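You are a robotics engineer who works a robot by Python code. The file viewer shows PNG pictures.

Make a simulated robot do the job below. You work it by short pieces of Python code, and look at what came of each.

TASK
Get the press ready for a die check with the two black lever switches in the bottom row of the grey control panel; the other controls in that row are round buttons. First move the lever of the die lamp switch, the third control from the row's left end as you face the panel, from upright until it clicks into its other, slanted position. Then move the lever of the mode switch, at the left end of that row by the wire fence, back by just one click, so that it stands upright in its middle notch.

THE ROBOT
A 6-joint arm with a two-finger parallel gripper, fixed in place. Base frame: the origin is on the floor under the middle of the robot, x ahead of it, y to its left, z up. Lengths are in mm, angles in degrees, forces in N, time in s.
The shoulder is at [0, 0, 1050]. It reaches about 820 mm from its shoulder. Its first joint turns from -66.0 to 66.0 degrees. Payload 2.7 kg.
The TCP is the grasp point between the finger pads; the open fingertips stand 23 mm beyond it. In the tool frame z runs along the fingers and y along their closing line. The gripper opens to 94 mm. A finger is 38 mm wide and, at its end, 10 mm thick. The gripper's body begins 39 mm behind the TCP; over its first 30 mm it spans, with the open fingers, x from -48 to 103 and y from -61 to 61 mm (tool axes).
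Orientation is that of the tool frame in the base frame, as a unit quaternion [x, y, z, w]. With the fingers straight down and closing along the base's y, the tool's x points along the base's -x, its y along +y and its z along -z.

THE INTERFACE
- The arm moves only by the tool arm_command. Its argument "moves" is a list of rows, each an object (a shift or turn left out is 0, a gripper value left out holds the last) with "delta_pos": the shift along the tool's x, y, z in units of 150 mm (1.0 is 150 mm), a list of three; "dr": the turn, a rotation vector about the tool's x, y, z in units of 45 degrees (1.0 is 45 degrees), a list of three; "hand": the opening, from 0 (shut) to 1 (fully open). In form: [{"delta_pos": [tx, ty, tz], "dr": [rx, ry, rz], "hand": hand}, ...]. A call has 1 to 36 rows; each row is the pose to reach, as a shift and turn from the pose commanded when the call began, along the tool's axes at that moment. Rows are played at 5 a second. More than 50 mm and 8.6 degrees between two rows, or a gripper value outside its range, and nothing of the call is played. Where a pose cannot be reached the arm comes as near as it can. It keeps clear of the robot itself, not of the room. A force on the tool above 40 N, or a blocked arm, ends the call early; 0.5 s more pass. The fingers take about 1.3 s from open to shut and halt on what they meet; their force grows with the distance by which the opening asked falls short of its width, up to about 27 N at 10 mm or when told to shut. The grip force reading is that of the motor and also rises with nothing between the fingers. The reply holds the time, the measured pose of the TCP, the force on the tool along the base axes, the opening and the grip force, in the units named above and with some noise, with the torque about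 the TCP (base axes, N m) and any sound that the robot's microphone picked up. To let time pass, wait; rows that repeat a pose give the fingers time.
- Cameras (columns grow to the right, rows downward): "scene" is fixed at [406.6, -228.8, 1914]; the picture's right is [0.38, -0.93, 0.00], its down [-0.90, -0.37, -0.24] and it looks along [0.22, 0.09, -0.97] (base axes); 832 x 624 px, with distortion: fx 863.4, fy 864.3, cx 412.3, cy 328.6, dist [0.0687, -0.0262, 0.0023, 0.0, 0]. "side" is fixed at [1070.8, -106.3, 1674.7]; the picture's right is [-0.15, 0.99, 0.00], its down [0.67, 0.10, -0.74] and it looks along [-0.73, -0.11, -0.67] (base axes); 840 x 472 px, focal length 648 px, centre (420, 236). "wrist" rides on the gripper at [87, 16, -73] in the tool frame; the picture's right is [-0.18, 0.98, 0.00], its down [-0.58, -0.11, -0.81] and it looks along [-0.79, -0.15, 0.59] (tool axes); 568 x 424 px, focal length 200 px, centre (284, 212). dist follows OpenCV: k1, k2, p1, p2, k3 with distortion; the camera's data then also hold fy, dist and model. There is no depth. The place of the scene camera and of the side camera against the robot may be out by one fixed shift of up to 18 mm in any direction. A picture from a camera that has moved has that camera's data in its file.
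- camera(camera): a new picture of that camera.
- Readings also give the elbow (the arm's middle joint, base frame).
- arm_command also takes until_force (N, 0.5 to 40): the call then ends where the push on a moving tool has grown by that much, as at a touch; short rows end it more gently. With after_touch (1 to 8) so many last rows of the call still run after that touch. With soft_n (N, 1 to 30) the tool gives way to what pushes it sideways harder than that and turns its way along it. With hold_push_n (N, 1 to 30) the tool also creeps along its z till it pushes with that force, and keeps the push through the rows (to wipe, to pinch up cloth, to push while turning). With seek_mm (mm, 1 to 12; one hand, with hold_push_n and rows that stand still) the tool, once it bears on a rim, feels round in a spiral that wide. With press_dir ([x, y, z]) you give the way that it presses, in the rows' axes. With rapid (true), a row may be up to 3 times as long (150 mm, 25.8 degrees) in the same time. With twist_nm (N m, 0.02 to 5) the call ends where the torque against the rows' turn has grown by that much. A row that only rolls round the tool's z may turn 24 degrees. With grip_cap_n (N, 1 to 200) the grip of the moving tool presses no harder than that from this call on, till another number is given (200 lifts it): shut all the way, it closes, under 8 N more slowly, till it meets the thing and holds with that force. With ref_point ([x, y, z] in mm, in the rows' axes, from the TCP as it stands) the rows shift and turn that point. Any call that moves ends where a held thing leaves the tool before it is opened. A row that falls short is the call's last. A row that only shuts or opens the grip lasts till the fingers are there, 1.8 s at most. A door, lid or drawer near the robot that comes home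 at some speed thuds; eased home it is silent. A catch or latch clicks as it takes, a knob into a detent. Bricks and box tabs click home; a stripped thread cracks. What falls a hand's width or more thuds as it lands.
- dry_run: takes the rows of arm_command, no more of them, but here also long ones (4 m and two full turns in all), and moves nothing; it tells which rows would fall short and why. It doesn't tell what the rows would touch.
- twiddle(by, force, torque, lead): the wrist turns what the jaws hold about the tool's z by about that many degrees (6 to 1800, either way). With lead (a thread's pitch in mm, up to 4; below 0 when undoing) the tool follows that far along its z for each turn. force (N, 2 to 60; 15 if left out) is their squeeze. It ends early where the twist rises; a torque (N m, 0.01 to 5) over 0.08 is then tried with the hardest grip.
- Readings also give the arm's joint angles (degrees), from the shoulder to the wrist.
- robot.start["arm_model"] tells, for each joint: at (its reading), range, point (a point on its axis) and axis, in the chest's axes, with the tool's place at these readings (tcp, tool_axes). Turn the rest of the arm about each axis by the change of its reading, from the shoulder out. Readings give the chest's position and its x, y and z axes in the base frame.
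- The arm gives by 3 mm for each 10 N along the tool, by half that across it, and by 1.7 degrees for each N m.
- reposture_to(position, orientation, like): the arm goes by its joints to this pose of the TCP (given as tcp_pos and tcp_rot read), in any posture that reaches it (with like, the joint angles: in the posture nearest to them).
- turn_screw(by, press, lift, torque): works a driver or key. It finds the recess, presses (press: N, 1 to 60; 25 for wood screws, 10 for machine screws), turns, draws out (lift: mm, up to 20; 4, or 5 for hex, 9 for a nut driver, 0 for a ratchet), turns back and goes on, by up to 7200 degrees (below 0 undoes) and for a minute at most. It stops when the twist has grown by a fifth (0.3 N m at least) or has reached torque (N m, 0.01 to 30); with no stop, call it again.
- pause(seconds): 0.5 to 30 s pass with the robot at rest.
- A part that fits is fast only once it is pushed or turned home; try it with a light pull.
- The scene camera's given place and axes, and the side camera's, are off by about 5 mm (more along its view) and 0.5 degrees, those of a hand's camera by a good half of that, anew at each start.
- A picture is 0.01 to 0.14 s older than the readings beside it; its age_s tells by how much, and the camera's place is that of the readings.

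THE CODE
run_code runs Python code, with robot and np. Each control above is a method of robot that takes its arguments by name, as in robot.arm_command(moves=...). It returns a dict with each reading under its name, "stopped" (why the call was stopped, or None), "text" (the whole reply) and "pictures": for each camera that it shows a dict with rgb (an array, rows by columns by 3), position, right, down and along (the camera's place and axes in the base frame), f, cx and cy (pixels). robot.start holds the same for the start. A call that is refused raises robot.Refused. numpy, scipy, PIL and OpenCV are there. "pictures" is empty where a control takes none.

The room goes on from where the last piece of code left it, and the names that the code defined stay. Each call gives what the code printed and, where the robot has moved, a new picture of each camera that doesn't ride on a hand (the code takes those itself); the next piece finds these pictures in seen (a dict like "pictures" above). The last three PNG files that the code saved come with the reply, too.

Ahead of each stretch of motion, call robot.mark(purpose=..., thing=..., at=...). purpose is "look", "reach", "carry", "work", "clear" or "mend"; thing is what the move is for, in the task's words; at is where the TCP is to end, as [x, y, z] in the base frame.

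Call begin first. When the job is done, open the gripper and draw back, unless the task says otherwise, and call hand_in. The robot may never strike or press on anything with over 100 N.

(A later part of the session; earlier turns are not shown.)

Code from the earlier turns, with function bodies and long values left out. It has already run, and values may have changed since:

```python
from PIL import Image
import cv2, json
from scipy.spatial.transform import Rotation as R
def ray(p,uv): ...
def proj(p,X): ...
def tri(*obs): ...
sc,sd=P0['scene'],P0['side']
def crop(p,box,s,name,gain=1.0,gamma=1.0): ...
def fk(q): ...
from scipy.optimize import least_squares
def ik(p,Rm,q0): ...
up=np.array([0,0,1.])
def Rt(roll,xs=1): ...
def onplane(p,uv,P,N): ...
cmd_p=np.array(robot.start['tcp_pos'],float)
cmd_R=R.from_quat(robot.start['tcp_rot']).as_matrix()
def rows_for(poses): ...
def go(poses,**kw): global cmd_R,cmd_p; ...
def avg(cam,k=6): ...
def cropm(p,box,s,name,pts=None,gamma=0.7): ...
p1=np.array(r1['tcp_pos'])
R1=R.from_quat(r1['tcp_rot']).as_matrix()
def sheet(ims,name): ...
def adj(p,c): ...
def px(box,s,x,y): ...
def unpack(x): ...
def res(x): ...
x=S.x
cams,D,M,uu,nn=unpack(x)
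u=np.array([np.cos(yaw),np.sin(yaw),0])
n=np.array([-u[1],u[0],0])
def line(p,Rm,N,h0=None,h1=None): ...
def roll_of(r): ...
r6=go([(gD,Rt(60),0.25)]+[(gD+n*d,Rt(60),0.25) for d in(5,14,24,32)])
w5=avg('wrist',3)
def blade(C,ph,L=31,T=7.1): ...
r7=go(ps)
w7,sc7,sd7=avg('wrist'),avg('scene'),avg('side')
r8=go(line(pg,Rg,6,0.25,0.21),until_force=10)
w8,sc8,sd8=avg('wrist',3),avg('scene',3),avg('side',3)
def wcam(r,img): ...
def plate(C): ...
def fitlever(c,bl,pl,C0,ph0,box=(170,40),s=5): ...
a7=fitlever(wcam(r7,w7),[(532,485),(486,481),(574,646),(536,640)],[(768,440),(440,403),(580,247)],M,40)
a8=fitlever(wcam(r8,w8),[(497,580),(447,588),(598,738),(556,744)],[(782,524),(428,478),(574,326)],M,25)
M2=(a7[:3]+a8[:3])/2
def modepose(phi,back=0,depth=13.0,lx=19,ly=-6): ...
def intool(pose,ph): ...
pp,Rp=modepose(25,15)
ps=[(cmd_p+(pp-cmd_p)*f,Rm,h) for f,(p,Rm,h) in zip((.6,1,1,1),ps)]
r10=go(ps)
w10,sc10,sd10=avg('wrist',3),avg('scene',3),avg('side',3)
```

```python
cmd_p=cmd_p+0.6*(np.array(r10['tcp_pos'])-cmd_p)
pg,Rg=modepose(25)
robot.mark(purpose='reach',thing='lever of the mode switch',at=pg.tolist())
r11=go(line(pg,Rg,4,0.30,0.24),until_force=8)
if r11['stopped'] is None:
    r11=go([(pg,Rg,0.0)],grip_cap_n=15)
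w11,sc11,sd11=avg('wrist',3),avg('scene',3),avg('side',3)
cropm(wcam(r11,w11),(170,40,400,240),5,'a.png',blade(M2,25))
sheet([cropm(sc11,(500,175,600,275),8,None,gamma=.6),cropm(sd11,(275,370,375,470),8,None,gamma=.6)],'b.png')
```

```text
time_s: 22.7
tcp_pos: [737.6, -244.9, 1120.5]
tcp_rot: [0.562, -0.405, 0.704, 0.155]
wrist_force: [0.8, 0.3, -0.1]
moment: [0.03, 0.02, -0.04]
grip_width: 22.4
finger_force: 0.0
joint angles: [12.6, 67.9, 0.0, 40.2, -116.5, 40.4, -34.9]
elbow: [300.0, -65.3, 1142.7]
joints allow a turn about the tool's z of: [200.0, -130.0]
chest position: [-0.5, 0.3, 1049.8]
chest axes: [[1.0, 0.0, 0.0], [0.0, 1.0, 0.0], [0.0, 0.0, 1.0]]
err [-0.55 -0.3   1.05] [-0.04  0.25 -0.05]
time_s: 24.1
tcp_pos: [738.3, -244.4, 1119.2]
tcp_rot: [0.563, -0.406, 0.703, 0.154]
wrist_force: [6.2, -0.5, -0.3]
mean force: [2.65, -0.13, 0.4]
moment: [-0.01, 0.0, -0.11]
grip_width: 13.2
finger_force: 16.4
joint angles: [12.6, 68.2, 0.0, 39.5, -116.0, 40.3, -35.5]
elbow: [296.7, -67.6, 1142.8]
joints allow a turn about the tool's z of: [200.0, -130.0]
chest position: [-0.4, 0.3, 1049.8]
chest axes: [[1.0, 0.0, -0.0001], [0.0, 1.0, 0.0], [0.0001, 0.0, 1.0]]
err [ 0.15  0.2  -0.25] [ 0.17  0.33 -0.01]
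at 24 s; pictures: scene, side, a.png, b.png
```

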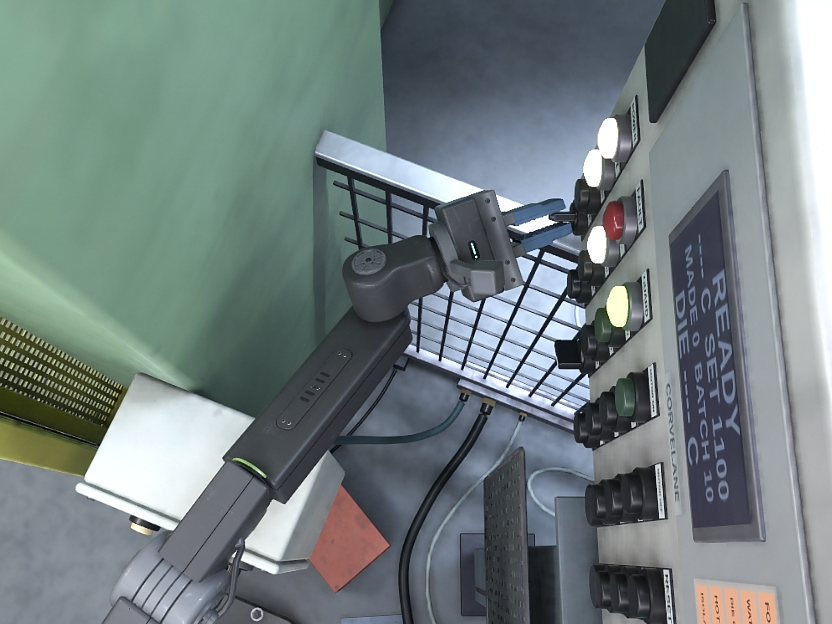

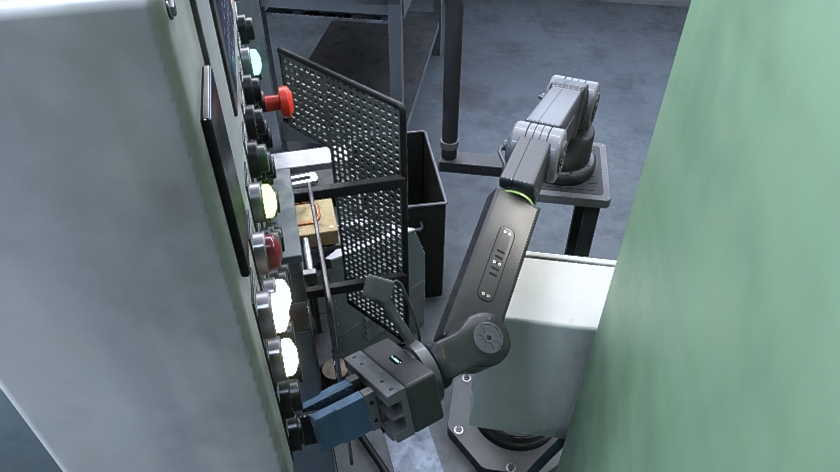

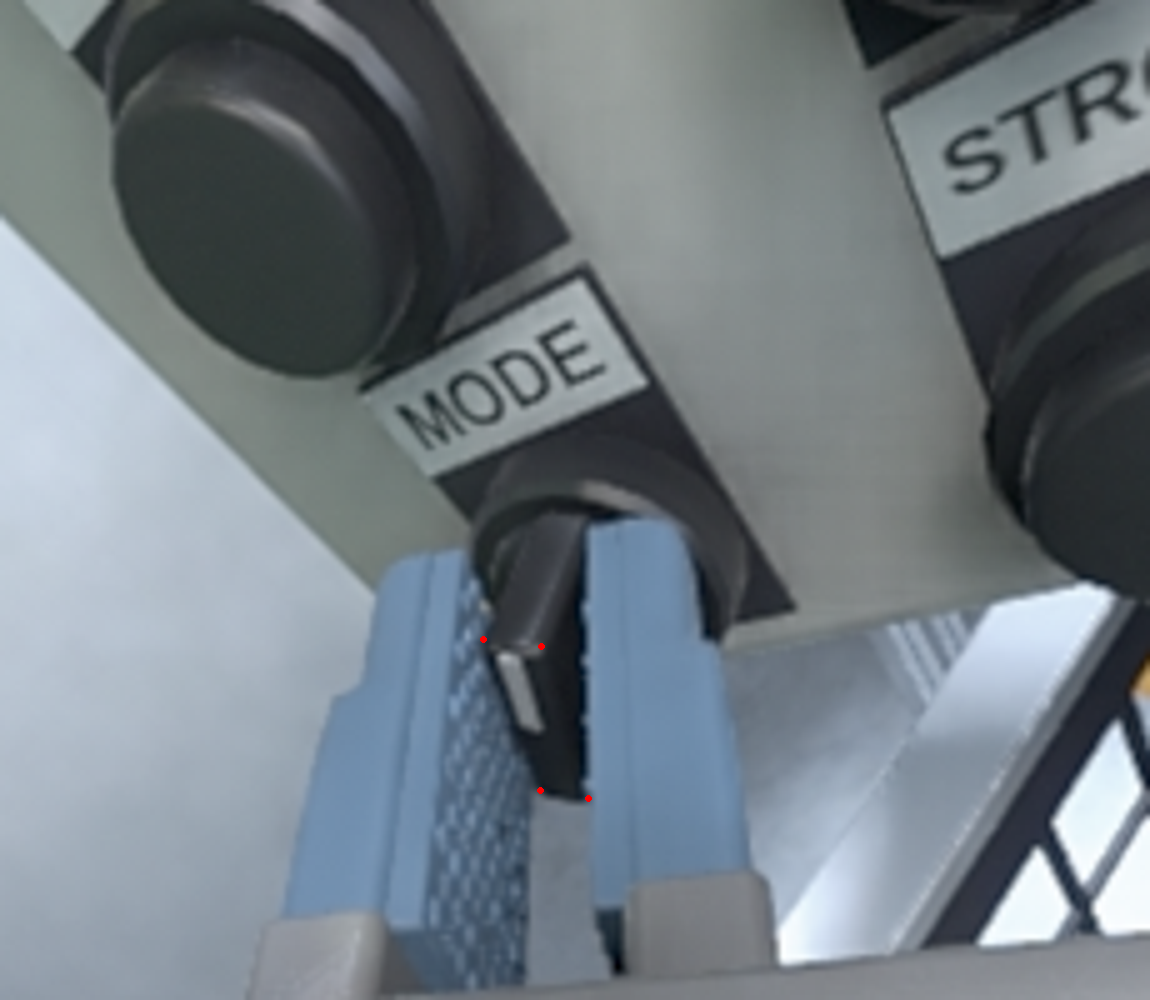

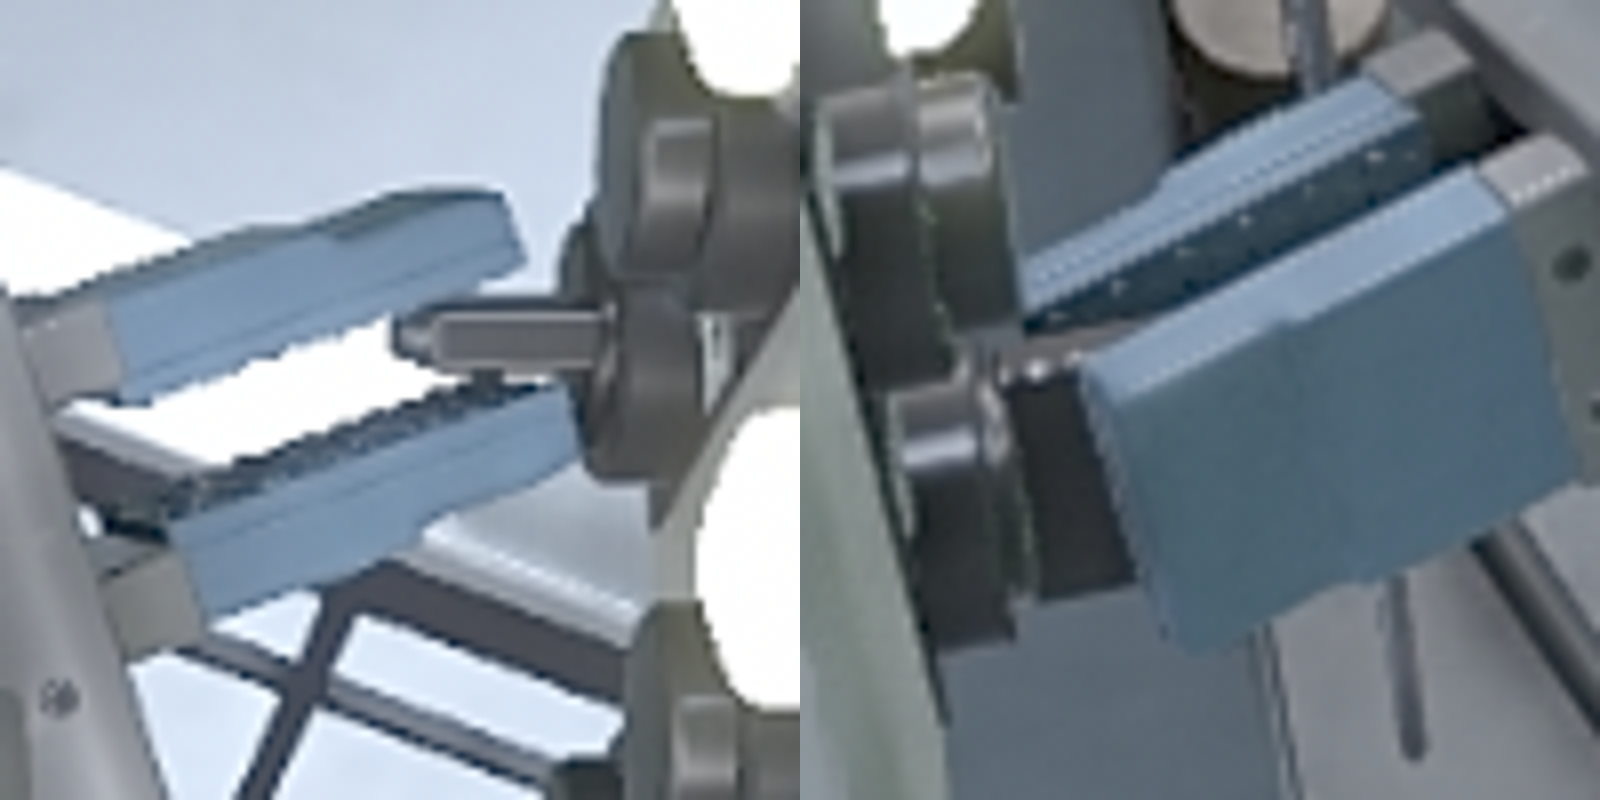

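```python
ps=[modepose(a)+(0.0,) for a in np.linspace(25,-0.5,11)[1:]]
print(robot.dry_run(moves=rows_for(ps))['text'])
robot.mark(purpose='work',thing='lever of the mode switch',at=ps[-1][0].tolist())
r12=go(ps,twist_nm=0.5)
w12,sc12,sd12=avg('wrist',4),avg('scene',3),avg('side',3)
cropm(wcam(r12,w12),(170,40,400,240),5,'a.png',np.vstack([blade(M2,0),plate(M2)]),gamma=.55)
sheet([cropm(adj(sc12,x[:6]),(500,175,600,275),8,None,blade(M,0),gamma=.6),cropm(adj(sd12,x[6:12]),(275,370,375,470),8,None,blade(M,0),gamma=.6)],'b.png')
```

```text
every row is in reach
time_s: 26.4
tcp_pos: [738.5, -244.7, 1122.9]
tcp_rot: [0.679, -0.309, 0.605, 0.277]
wrist_force: [8.2, -1.4, -0.5]
moment: [0.03, -0.03, -0.1]
grip_width: 13.1
finger_force: 15.5
joint angles: [10.9, 68.8, 0.0, 34.1, -96.0, 38.2, -77.5]
elbow: [302.1, -56.9, 1137.6]
joints allow a turn about the tool's z of: [250.0, -90.0]
chest position: [-0.3, 0.3, 1049.8]
chest axes: [[1.0, 0.0, -0.0002], [0.0, 1.0, 0.0], [0.0002, 0.0, 1.0]]
heard: click
err [-0.1  -0.28  0.7 ] [ 0.51 -0.01 -0.16]
at 26 s; pictures: scene, side, a.png, b.png
```

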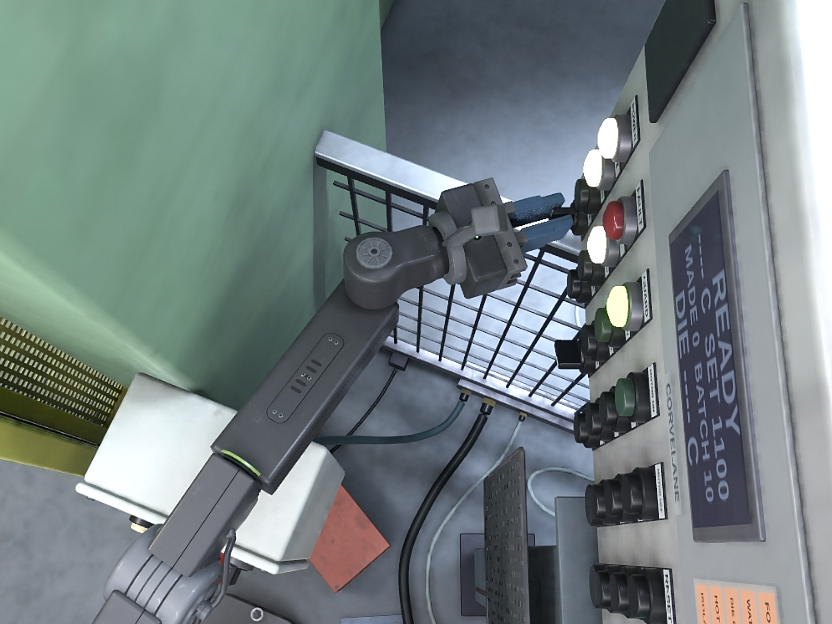

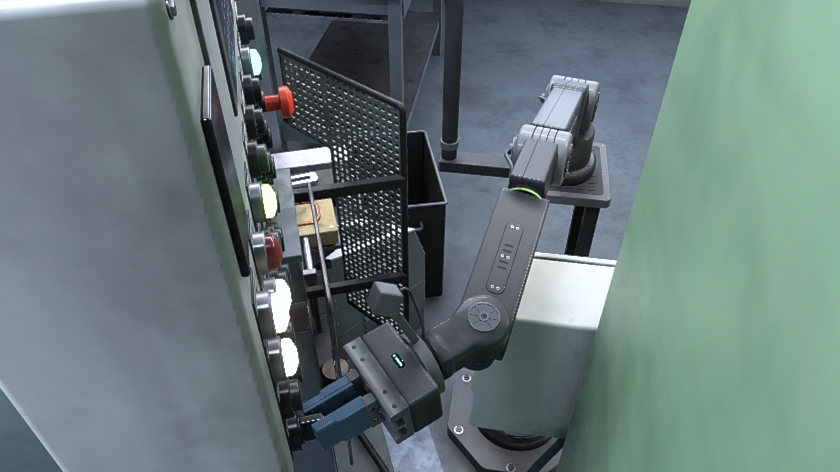

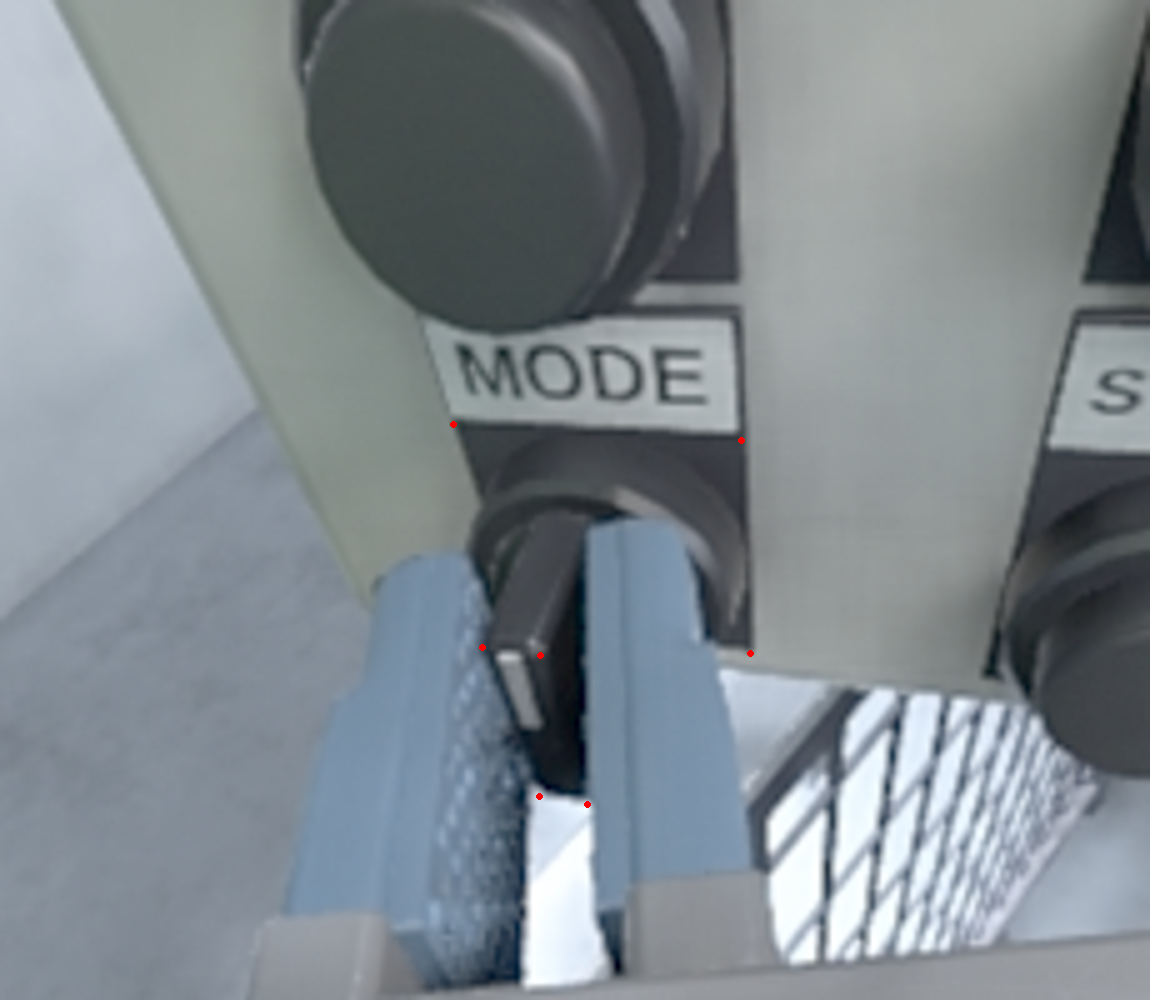

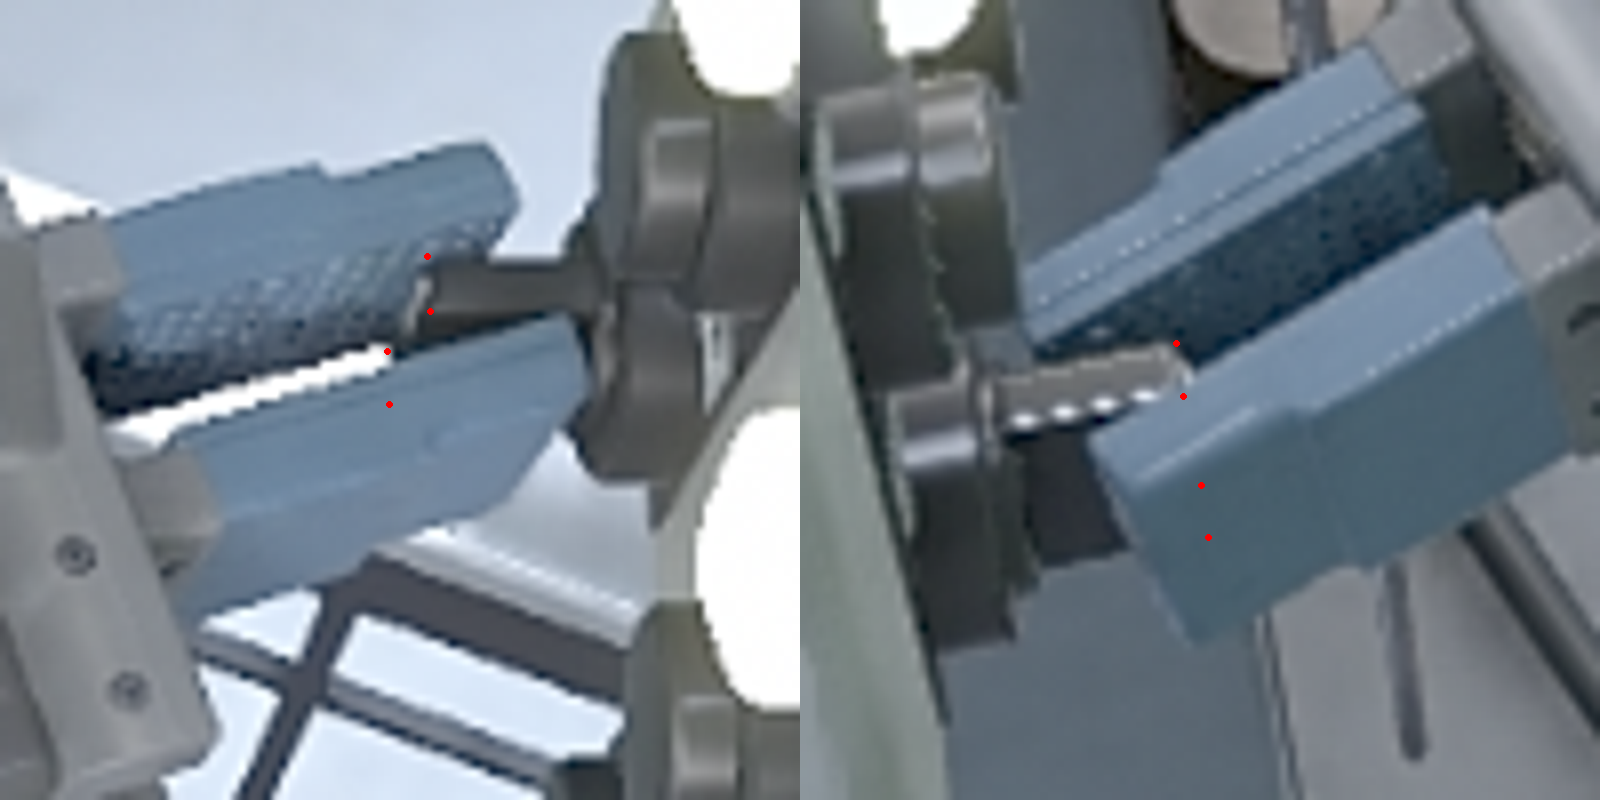

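```python
pe,Re=modepose(-0.5,100)
ps=[modepose(-0.5)+(0.28,)]+[modepose(-0.5,b)+(h,) for b,h in[(5,.28),(14,.28),(26,.3),(42,.42),(58,.56),(74,.7),(87,.84),(96,.95),(100,1.0)]]
robot.mark(purpose='clear',thing='lever of the mode switch',at=pe.tolist())
r13=go(ps)
w13,sc13,sd13=avg('wrist',4),avg('scene',4),avg('side',4)
cropm(wcam(r13,w13),(170,0,568,220),4,'a.png',np.vstack([blade(M2,0),blade(D,60)]),gamma=.65)
sheet([cropm(adj(sc13,x[:6]),(540,190,590,240),12,None,blade(M,0),gamma=.6),cropm(adj(sc13,x[:6]),(545,330,595,380),12,None,blade(D,60),gamma=.6),cropm(adj(sd13,x[6:12]),(285,402,335,452),12,None,blade(M,0),gamma=.6)],'b.png')
```

```text
time_s: 29.9
tcp_pos: [673.5, -169.4, 1133.1]
tcp_rot: [0.679, -0.306, 0.606, 0.28]
wrist_force: [0.1, -0.3, -0.4]
moment: [-0.01, 0.01, 0.01]
grip_width: 93.9
finger_force: 0.1
joint angles: [6.0, 46.0, 0.0, 74.5, -112.0, 47.0, -54.0]
elbow: [249.0, -25.8, 1254.0]
joints allow a turn about the tool's z of: [220.0, -110.0]
chest position: [-0.5, 0.3, 1049.8]
chest axes: [[1.0, 0.0, 0.0], [0.0, 1.0, 0.0], [0.0, 0.0, 1.0]]
err [0.19 0.04 0.17] [ 0.03  0.11 -0.1 ]
at 30 s; pictures: scene, side, a.png, b.png
```

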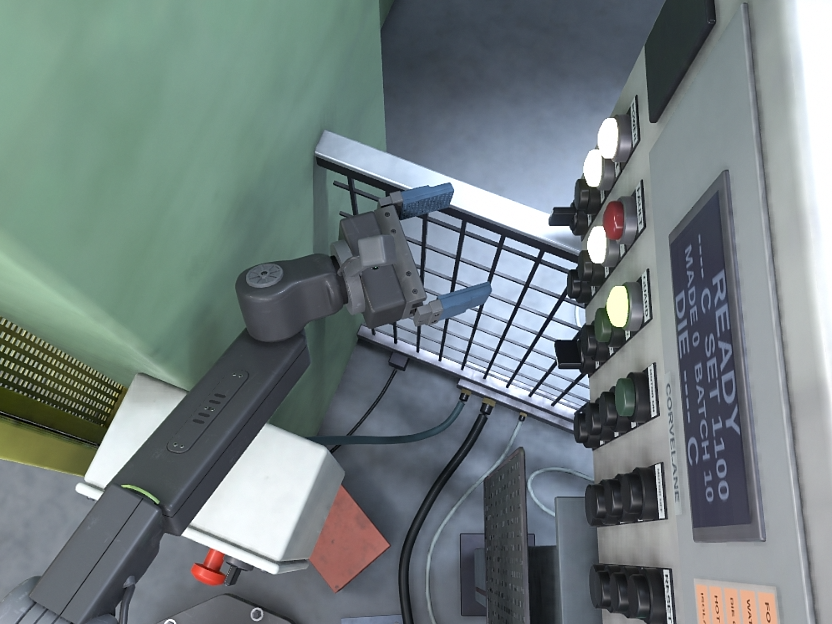

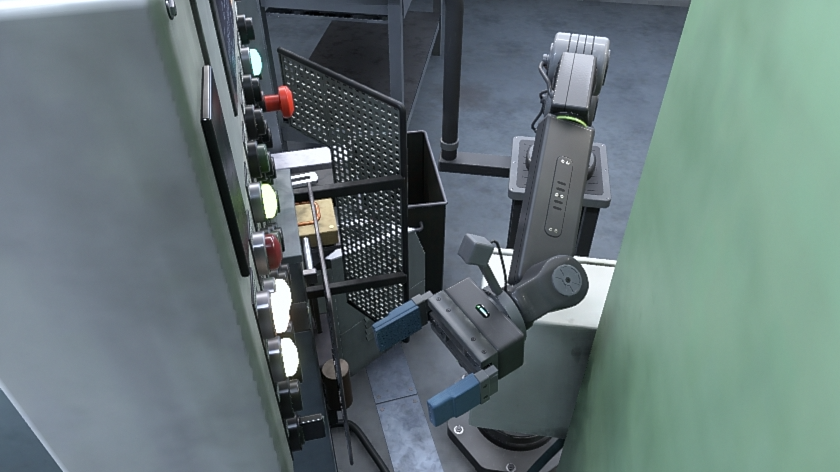

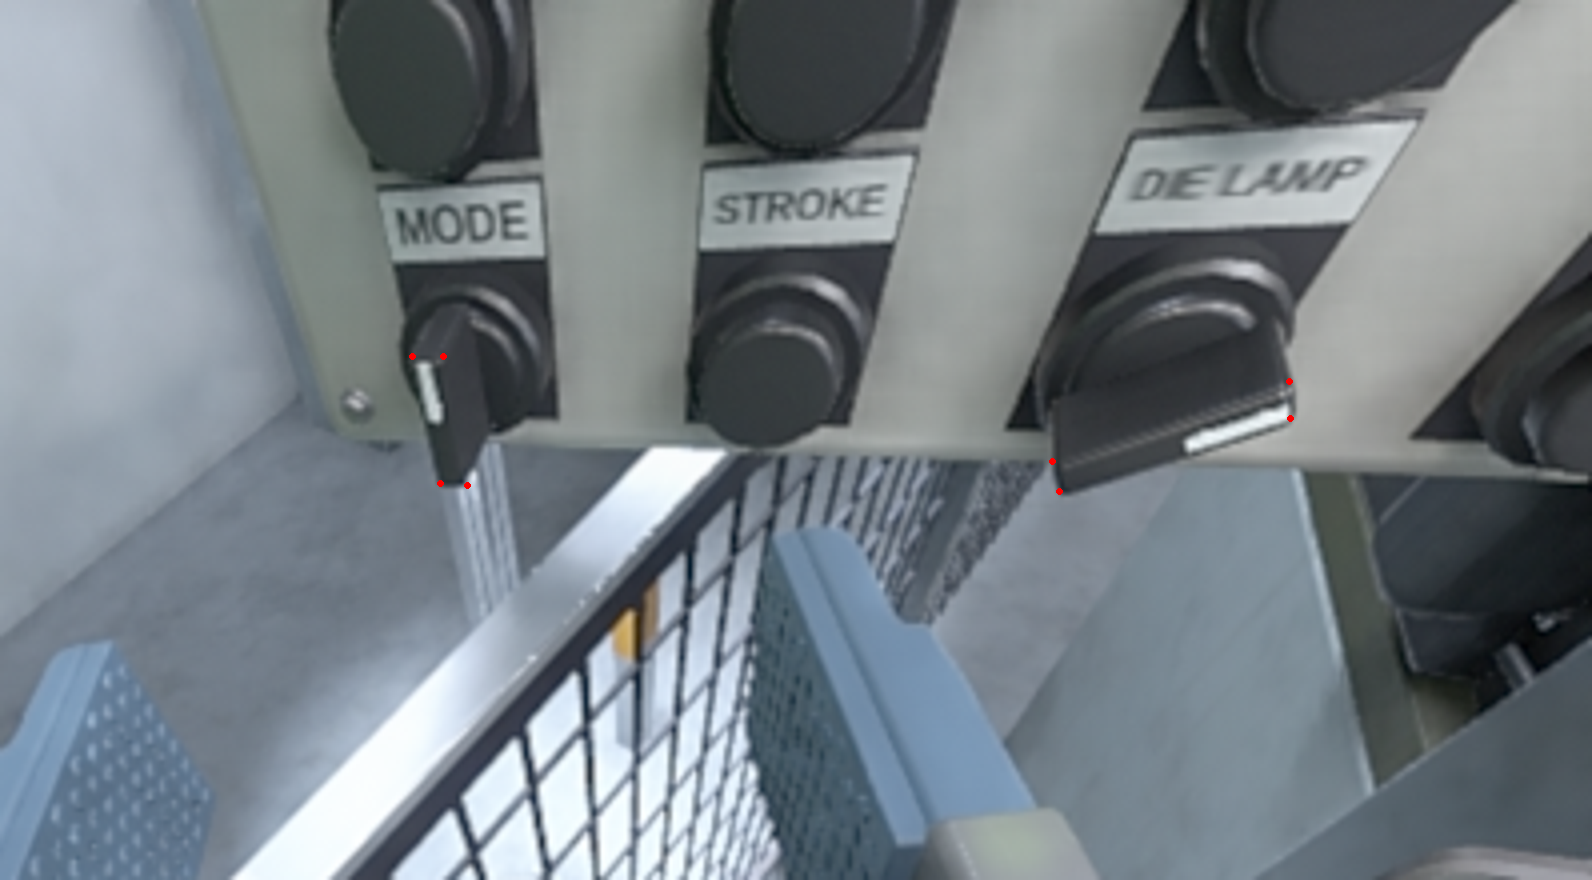

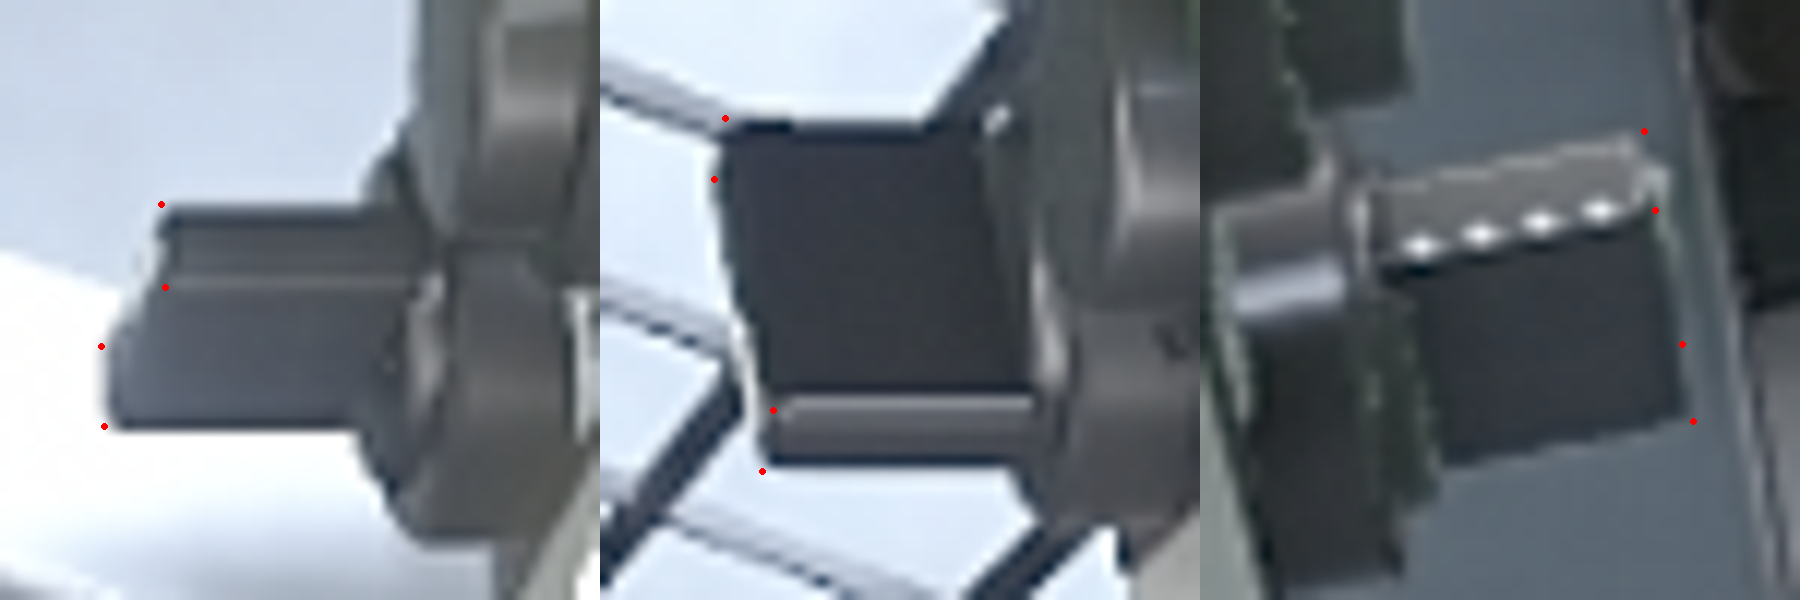

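```python
for nm,a,b in(('a.png',sc,sc13),('b.png',sd,sd13)):
    A=cv2.GaussianBlur(a['rgb'].astype(np.float32),(0,0),1);B=cv2.GaussianBlur(b['rgb'].astype(np.float32),(0,0),1)
    Image.fromarray(np.clip(128+3*(B-A),0,255).astype(np.uint8)).save(nm)
c=wcam(r13,w13)
fitlever(c,[(444,358),(414,356),(466,487),(441,484)],[(559,418),(393,266),(548,257)],M2,0,box=(170,0),s=4)
cropm(c,(410,40,520,140),10,'c.png',blade(D,60),gamma=.55)
```

```text
du,dn,dz 0.4 -0.2 -0.5 angle 0.9 rms 0.36
at 30 s; pictures: a.png, b.png, c.png
```

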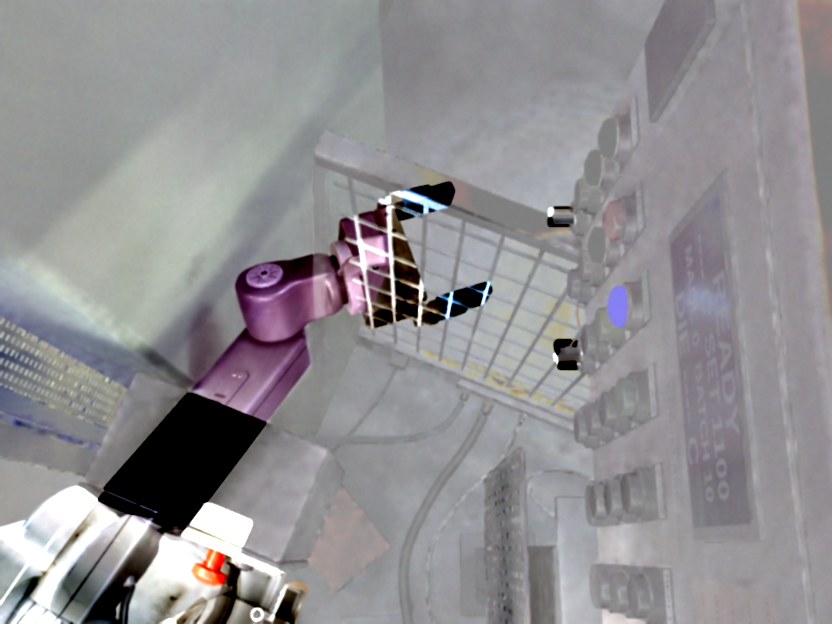

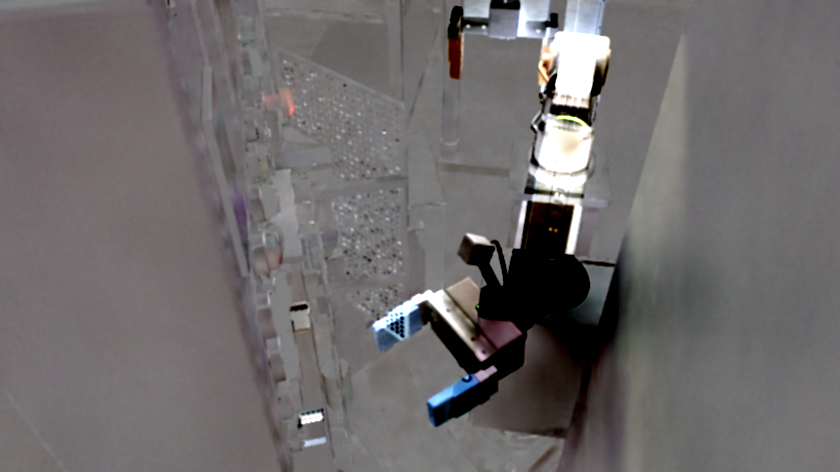

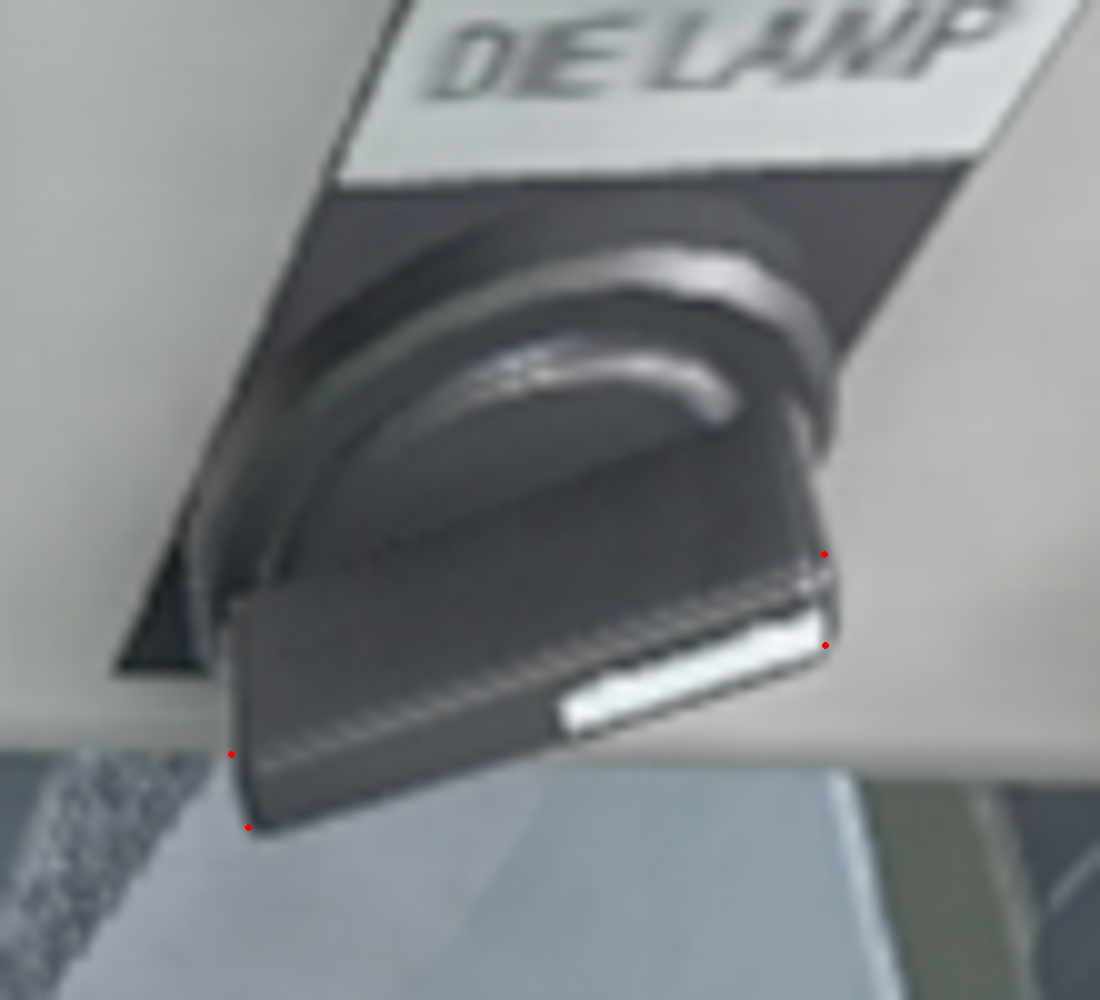

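Request:
hand_in()

```text
Handed in.
```

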